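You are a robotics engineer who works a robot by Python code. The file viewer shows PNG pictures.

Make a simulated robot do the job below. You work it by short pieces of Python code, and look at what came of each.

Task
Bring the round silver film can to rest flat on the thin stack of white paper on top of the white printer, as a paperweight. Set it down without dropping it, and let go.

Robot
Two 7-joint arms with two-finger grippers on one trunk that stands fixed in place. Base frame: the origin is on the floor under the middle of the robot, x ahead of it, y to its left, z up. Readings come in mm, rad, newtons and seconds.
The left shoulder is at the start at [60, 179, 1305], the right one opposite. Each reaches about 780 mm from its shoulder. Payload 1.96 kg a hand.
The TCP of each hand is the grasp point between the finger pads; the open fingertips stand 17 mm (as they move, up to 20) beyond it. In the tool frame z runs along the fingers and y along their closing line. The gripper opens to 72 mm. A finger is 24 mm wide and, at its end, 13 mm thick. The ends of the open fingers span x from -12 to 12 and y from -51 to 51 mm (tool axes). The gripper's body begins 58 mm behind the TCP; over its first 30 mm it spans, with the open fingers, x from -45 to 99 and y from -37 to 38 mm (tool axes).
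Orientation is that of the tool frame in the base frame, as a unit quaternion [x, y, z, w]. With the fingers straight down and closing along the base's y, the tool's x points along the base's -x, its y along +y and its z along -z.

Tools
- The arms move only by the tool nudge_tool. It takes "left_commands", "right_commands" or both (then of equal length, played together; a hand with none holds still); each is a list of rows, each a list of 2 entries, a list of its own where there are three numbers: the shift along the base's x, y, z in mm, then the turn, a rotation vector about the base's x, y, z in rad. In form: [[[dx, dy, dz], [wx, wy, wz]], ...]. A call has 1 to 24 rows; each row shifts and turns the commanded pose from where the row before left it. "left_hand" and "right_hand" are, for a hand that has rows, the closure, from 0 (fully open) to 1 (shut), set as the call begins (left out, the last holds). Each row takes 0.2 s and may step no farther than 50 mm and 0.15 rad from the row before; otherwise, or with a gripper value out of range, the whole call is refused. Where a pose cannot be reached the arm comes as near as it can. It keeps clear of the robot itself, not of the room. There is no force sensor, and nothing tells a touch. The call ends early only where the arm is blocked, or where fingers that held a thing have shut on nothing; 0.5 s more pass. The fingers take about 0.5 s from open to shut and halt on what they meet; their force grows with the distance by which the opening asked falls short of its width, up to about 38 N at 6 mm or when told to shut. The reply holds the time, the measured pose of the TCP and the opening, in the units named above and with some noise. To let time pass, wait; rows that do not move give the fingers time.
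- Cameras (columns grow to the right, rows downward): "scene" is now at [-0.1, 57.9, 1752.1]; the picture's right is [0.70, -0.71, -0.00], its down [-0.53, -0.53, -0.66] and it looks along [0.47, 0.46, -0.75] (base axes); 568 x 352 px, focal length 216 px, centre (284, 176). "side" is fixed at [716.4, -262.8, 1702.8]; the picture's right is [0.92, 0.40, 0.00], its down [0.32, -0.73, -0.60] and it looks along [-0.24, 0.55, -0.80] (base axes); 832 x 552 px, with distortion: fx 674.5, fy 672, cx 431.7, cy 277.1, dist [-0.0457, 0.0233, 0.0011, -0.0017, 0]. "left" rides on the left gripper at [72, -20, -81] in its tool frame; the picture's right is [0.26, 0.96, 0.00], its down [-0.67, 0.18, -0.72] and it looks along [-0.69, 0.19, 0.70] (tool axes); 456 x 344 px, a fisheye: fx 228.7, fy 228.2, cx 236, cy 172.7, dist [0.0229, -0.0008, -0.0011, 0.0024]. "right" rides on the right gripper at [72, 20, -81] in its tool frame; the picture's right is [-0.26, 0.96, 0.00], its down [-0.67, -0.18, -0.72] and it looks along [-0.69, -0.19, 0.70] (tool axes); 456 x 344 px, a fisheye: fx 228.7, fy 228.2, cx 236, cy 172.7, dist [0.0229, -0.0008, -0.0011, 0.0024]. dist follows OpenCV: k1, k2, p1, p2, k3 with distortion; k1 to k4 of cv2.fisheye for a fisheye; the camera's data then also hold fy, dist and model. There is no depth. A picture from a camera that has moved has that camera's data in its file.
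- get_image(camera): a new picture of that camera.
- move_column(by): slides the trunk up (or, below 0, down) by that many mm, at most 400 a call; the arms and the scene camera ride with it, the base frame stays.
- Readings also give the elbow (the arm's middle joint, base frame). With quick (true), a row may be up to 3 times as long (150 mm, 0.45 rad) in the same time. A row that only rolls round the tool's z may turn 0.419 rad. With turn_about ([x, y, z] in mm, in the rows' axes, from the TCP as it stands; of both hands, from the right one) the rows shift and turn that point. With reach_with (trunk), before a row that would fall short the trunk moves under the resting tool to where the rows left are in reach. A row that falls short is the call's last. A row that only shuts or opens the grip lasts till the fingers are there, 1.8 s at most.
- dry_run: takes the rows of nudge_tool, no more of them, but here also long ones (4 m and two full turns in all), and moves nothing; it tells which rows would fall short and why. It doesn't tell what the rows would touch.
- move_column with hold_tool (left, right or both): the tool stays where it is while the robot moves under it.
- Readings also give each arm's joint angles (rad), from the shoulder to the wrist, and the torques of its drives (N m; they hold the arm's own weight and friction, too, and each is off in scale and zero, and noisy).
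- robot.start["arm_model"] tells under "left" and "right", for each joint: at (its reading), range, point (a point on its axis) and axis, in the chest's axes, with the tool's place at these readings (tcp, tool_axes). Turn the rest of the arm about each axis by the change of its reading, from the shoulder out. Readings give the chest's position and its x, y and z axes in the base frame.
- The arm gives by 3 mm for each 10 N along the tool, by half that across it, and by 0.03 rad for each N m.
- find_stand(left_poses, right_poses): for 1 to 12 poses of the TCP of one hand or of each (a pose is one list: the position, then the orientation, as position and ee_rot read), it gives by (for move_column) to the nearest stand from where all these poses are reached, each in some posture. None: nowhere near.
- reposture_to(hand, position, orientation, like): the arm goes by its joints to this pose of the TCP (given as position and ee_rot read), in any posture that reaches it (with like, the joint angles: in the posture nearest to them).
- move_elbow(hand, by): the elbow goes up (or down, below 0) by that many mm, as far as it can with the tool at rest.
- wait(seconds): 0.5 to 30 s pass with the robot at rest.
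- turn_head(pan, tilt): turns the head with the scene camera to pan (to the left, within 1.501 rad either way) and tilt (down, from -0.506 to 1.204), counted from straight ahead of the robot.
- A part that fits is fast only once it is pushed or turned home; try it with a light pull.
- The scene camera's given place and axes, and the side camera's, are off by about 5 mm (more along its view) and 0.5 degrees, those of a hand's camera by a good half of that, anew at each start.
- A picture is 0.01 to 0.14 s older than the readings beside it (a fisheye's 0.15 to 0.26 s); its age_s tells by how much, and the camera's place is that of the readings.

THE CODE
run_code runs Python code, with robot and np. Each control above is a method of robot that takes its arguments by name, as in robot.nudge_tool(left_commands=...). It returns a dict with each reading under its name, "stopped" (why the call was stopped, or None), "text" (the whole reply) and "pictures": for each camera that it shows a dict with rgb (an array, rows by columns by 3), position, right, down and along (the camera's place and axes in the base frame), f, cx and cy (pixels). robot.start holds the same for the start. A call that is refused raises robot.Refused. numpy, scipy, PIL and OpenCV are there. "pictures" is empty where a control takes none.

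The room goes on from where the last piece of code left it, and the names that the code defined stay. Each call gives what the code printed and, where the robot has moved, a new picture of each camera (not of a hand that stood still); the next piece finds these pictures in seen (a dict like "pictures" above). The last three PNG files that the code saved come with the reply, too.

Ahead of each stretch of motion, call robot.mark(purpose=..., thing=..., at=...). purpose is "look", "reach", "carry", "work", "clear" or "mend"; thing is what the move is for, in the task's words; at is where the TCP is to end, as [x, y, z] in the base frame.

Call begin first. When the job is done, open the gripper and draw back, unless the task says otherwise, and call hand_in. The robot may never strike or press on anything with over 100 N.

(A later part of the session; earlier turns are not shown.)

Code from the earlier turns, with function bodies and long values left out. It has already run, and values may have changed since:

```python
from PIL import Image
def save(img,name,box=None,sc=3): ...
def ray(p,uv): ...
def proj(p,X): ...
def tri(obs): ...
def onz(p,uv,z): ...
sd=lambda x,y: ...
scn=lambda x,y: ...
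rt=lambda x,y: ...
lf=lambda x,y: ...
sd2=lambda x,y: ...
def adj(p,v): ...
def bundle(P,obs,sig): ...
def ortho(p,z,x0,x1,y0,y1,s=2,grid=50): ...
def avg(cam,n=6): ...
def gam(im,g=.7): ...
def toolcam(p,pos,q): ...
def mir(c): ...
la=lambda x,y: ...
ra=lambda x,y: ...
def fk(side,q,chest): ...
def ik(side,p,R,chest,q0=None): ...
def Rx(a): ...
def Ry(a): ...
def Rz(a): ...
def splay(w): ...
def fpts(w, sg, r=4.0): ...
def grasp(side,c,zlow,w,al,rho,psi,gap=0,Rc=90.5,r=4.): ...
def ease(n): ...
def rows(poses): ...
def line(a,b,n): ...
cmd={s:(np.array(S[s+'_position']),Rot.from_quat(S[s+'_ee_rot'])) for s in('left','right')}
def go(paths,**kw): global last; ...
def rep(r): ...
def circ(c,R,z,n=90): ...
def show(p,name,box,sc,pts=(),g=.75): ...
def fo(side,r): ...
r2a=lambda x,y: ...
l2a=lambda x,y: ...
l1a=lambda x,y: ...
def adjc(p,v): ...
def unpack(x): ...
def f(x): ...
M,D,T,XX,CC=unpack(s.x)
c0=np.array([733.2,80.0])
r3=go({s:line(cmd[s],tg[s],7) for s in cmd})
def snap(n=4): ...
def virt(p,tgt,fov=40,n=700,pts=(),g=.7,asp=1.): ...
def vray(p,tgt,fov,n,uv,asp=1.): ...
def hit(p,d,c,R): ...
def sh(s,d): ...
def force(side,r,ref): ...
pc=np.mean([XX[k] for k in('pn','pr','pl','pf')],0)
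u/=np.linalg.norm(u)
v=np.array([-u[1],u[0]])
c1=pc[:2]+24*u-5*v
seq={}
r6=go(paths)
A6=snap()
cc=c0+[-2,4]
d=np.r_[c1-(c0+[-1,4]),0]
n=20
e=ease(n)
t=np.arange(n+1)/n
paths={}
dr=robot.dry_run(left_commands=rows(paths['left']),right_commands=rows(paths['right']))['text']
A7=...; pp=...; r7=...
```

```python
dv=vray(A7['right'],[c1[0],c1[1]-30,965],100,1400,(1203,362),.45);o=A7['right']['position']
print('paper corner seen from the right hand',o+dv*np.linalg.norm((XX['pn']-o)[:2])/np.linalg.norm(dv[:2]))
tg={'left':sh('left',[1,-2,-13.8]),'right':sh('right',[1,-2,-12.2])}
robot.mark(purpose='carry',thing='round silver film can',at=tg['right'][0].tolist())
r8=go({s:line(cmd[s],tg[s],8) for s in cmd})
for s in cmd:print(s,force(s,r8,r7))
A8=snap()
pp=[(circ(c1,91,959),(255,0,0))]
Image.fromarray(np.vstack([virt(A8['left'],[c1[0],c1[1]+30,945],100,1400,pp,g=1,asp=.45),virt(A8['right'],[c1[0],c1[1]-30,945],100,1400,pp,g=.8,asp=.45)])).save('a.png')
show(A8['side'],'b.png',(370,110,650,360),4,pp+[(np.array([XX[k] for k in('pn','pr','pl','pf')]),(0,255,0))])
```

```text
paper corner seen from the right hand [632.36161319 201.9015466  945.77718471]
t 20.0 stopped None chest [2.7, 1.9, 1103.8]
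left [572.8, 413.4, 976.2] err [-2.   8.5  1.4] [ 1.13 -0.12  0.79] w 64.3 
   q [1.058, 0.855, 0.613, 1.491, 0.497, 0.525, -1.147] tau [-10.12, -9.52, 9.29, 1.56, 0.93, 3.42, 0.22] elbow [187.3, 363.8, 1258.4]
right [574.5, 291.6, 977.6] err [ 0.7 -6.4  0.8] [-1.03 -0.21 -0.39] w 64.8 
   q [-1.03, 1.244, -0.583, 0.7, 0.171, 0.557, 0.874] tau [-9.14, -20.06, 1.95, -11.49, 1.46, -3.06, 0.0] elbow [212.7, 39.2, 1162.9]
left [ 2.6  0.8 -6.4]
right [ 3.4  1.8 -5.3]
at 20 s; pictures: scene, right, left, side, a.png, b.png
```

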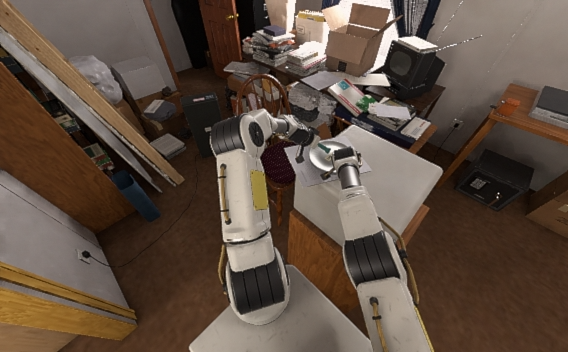

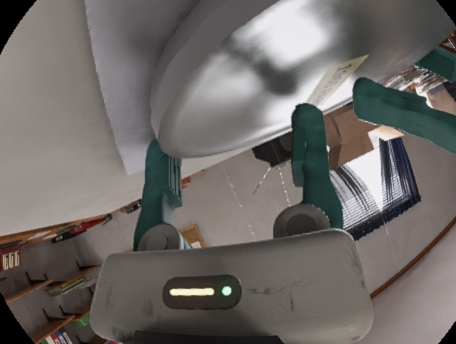

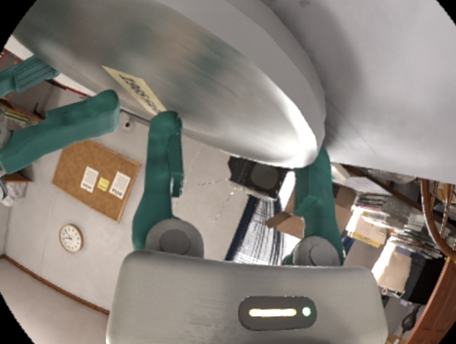

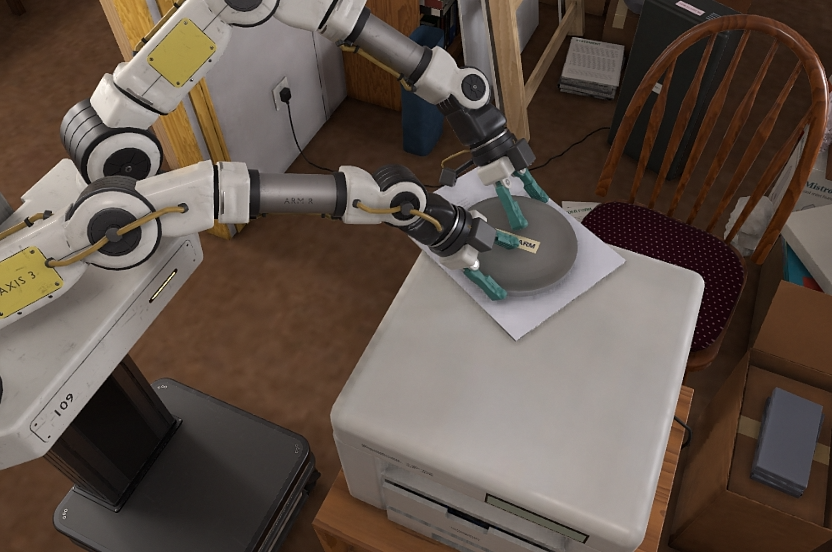

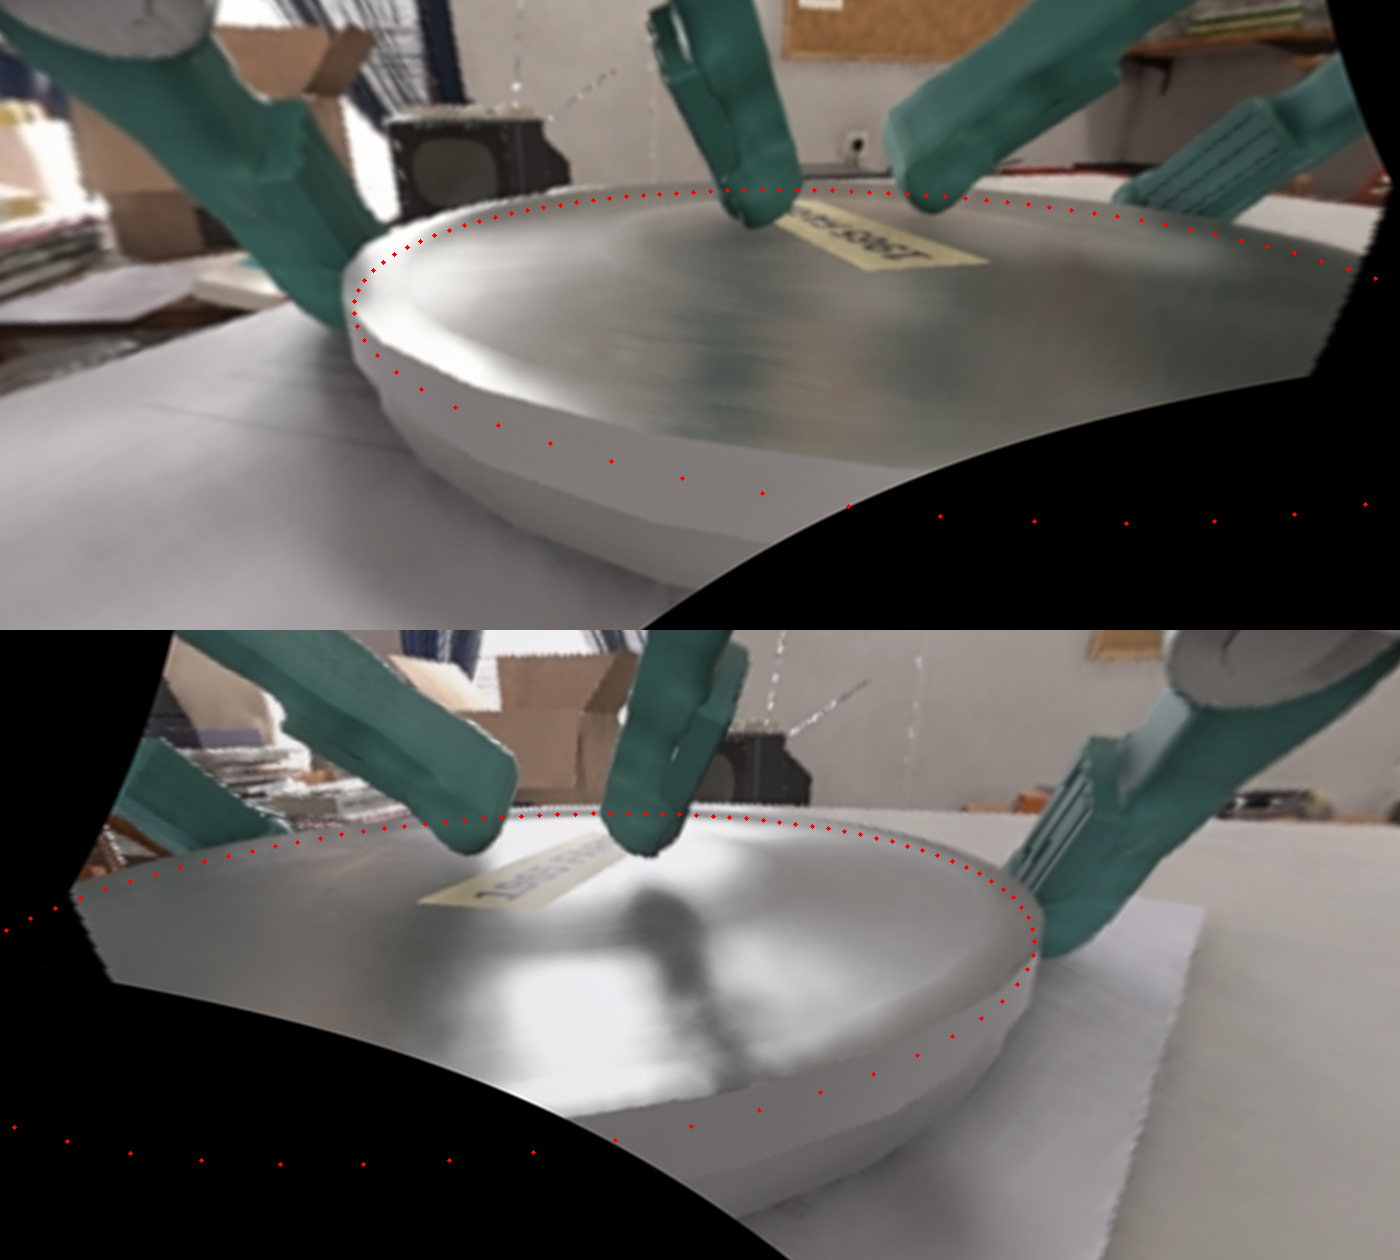

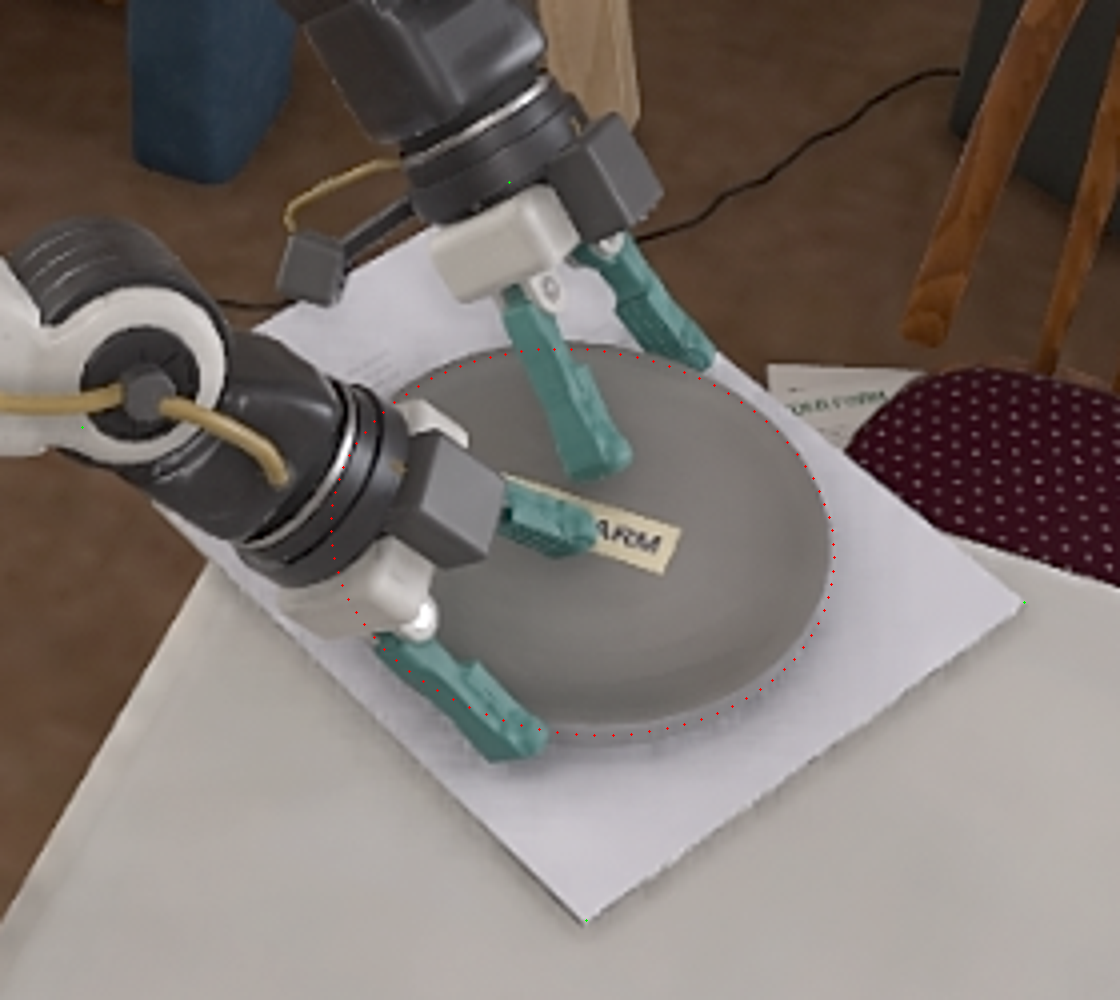

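```python
rel={'left':[[0,0,0],[0,2,.5],[0,5,1.3],[0,8,2.2],[0,11,3],[0,15,5],[0,19,10],[0,22,18]],
     'right':[[0,0,0],[0,-2,.2],[0,-5,.5],[0,-8,1],[0,-11,1.6],[0,-15,4],[0,-19,9],[0,-22,17]]}
p1={s:[sh(s,x) for x in rel[s]] for s in cmd}
back={'left':np.array([-110,0,0.]),'right':np.array([-90,-150,0.])};n=10;e=ease(n)
p2={s:[(p1[s][-1][0]+back[s]*x**2+np.array([0,0,130])*(2*x-x*x),cmd[s][1]) for x in e] for s in cmd}
dr=robot.dry_run(**{s+'_commands':rows(p1[s]+p2[s][1:]) for s in cmd})['text'];print(dr)
if dr.startswith('every row'):
    robot.mark(purpose='clear',thing='round silver film can',at=p2['right'][-1][0].tolist())
    r9=go(p1)
    if r9['stopped'] is None: r10=go(p2,left_hand=0,right_hand=0)
    A9=snap()
    show(A9['side'],'b.png',(370,110,650,360),4,[(np.array([XX[k] for k in('pn','pr','pl','pf')]),(0,255,0))])
    Image.fromarray(ortho(A9['side'],944,350,800,150,580)).save('a.png')
```

```text
every row is in reach
t 21.7 stopped None chest [1.8, 1.9, 1104.8]
left [574.2, 426.0, 992.4] err [-0.6 -0.9 -0.4] [-0.17  0.04 -0.  ] w 62.0 
   q [1.059, 0.85, 0.597, 1.426, 0.485, 0.616, -1.119] tau [0.36, -13.39, 3.22, -5.64, 0.41, 0.0, -0.06] elbow [185.9, 360.8, 1260.0]
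right [574.3, 277.2, 993.5] err [ 0.5  1.2 -0.3] [ 0.1  -0.04  0.21] w 61.7 
   q [-1.047, 1.119, -0.552, 0.887, 0.175, 0.471, 0.81] tau [0.32, -18.72, -2.71, -7.27, -0.12, -0.69, -0.19] elbow [204.0, 32.4, 1197.1]
t 24.9 stopped None chest [1.6, 1.5, 1105.2]
left [466.3, 425.0, 1123.5] err [ 1.5 -1.9  0.7] [-0.25 -0.02 -0.15] w 71.9 
   q [1.384, 0.346, 0.677, 1.717, 0.672, 0.908, -1.171] tau [0.13, -9.27, 1.32, -5.74, 0.55, 0.0, 0.01] elbow [101.0, 288.8, 1347.8]
right [483.2, 126.1, 1123.0] err [-0.6  0.1 -0.8] [-0.1  -0.15  0.11] w 72.0 
   q [-1.382, 0.286, -0.775, 1.812, -0.091, 0.344, 0.742] tau [0.11, -9.87, -1.33, -7.58, -0.05, -0.76, -0.23] elbow [101.3, -84.8, 1357.6]
at 25 s; pictures: scene, right, left, side, b.png, a.png
```

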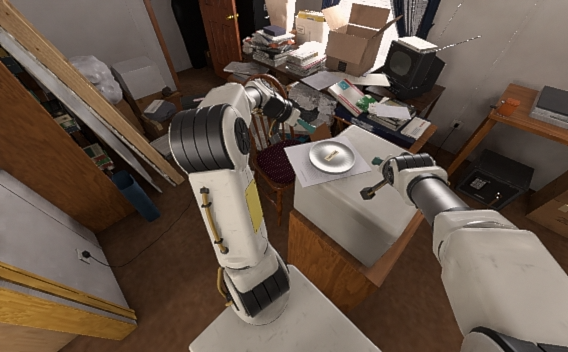

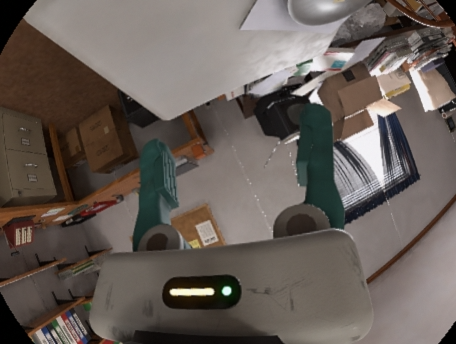

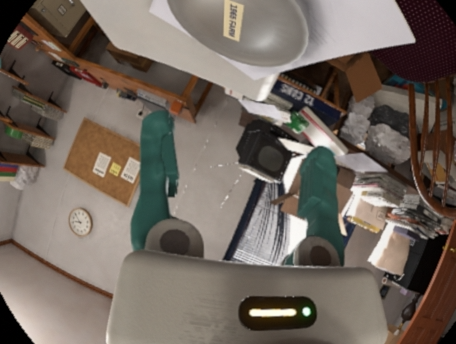

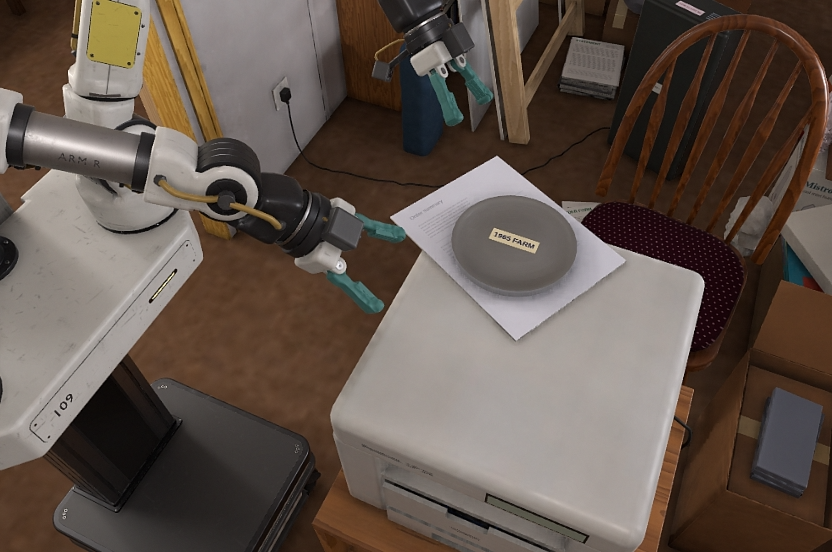

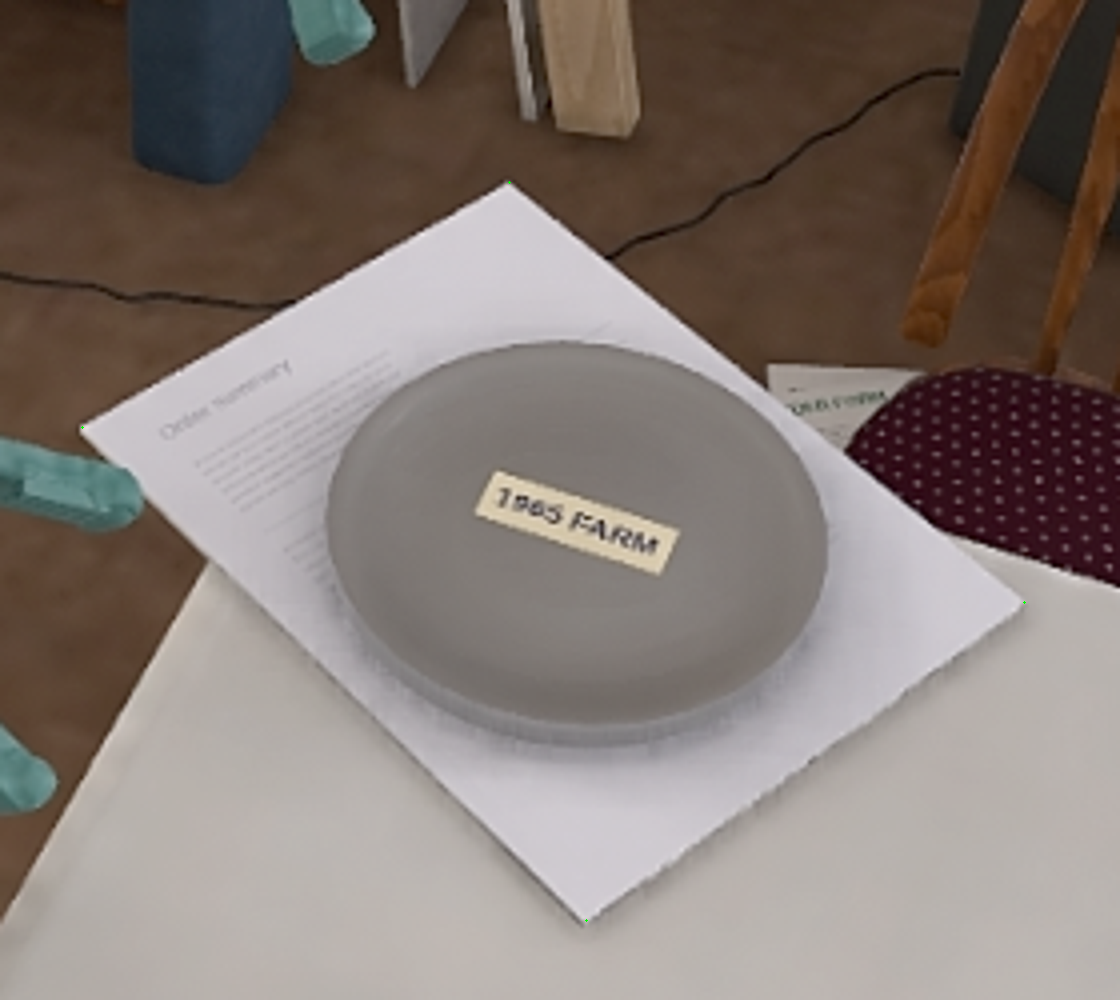

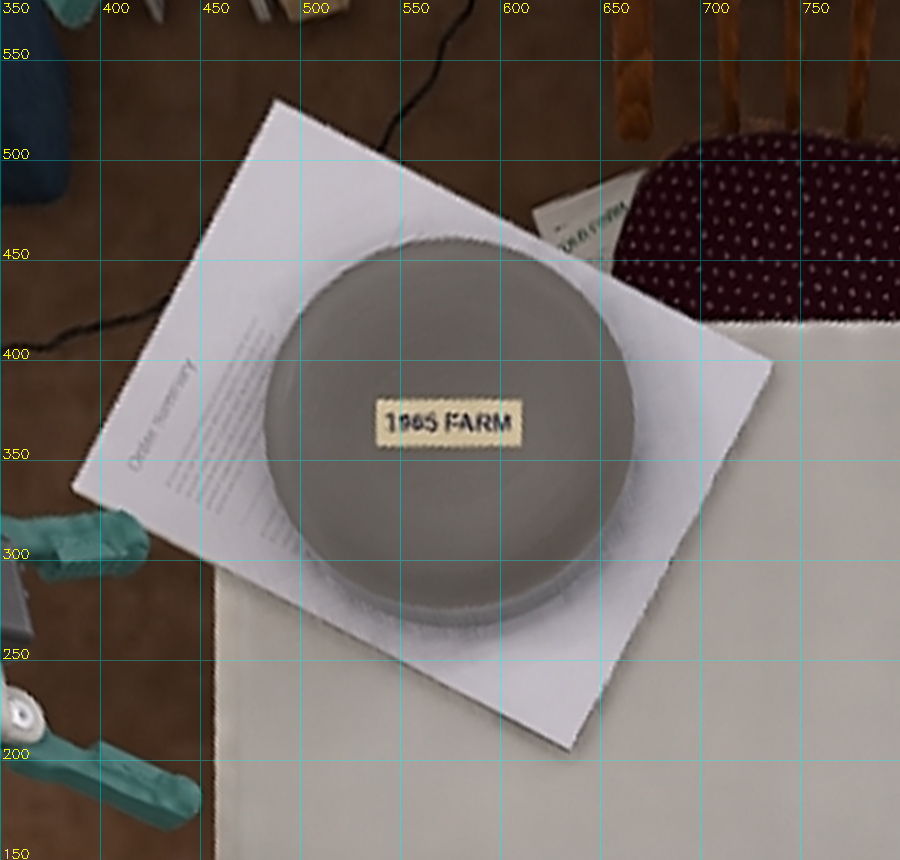

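Request:
hand_in()

```text
Handed in.
```

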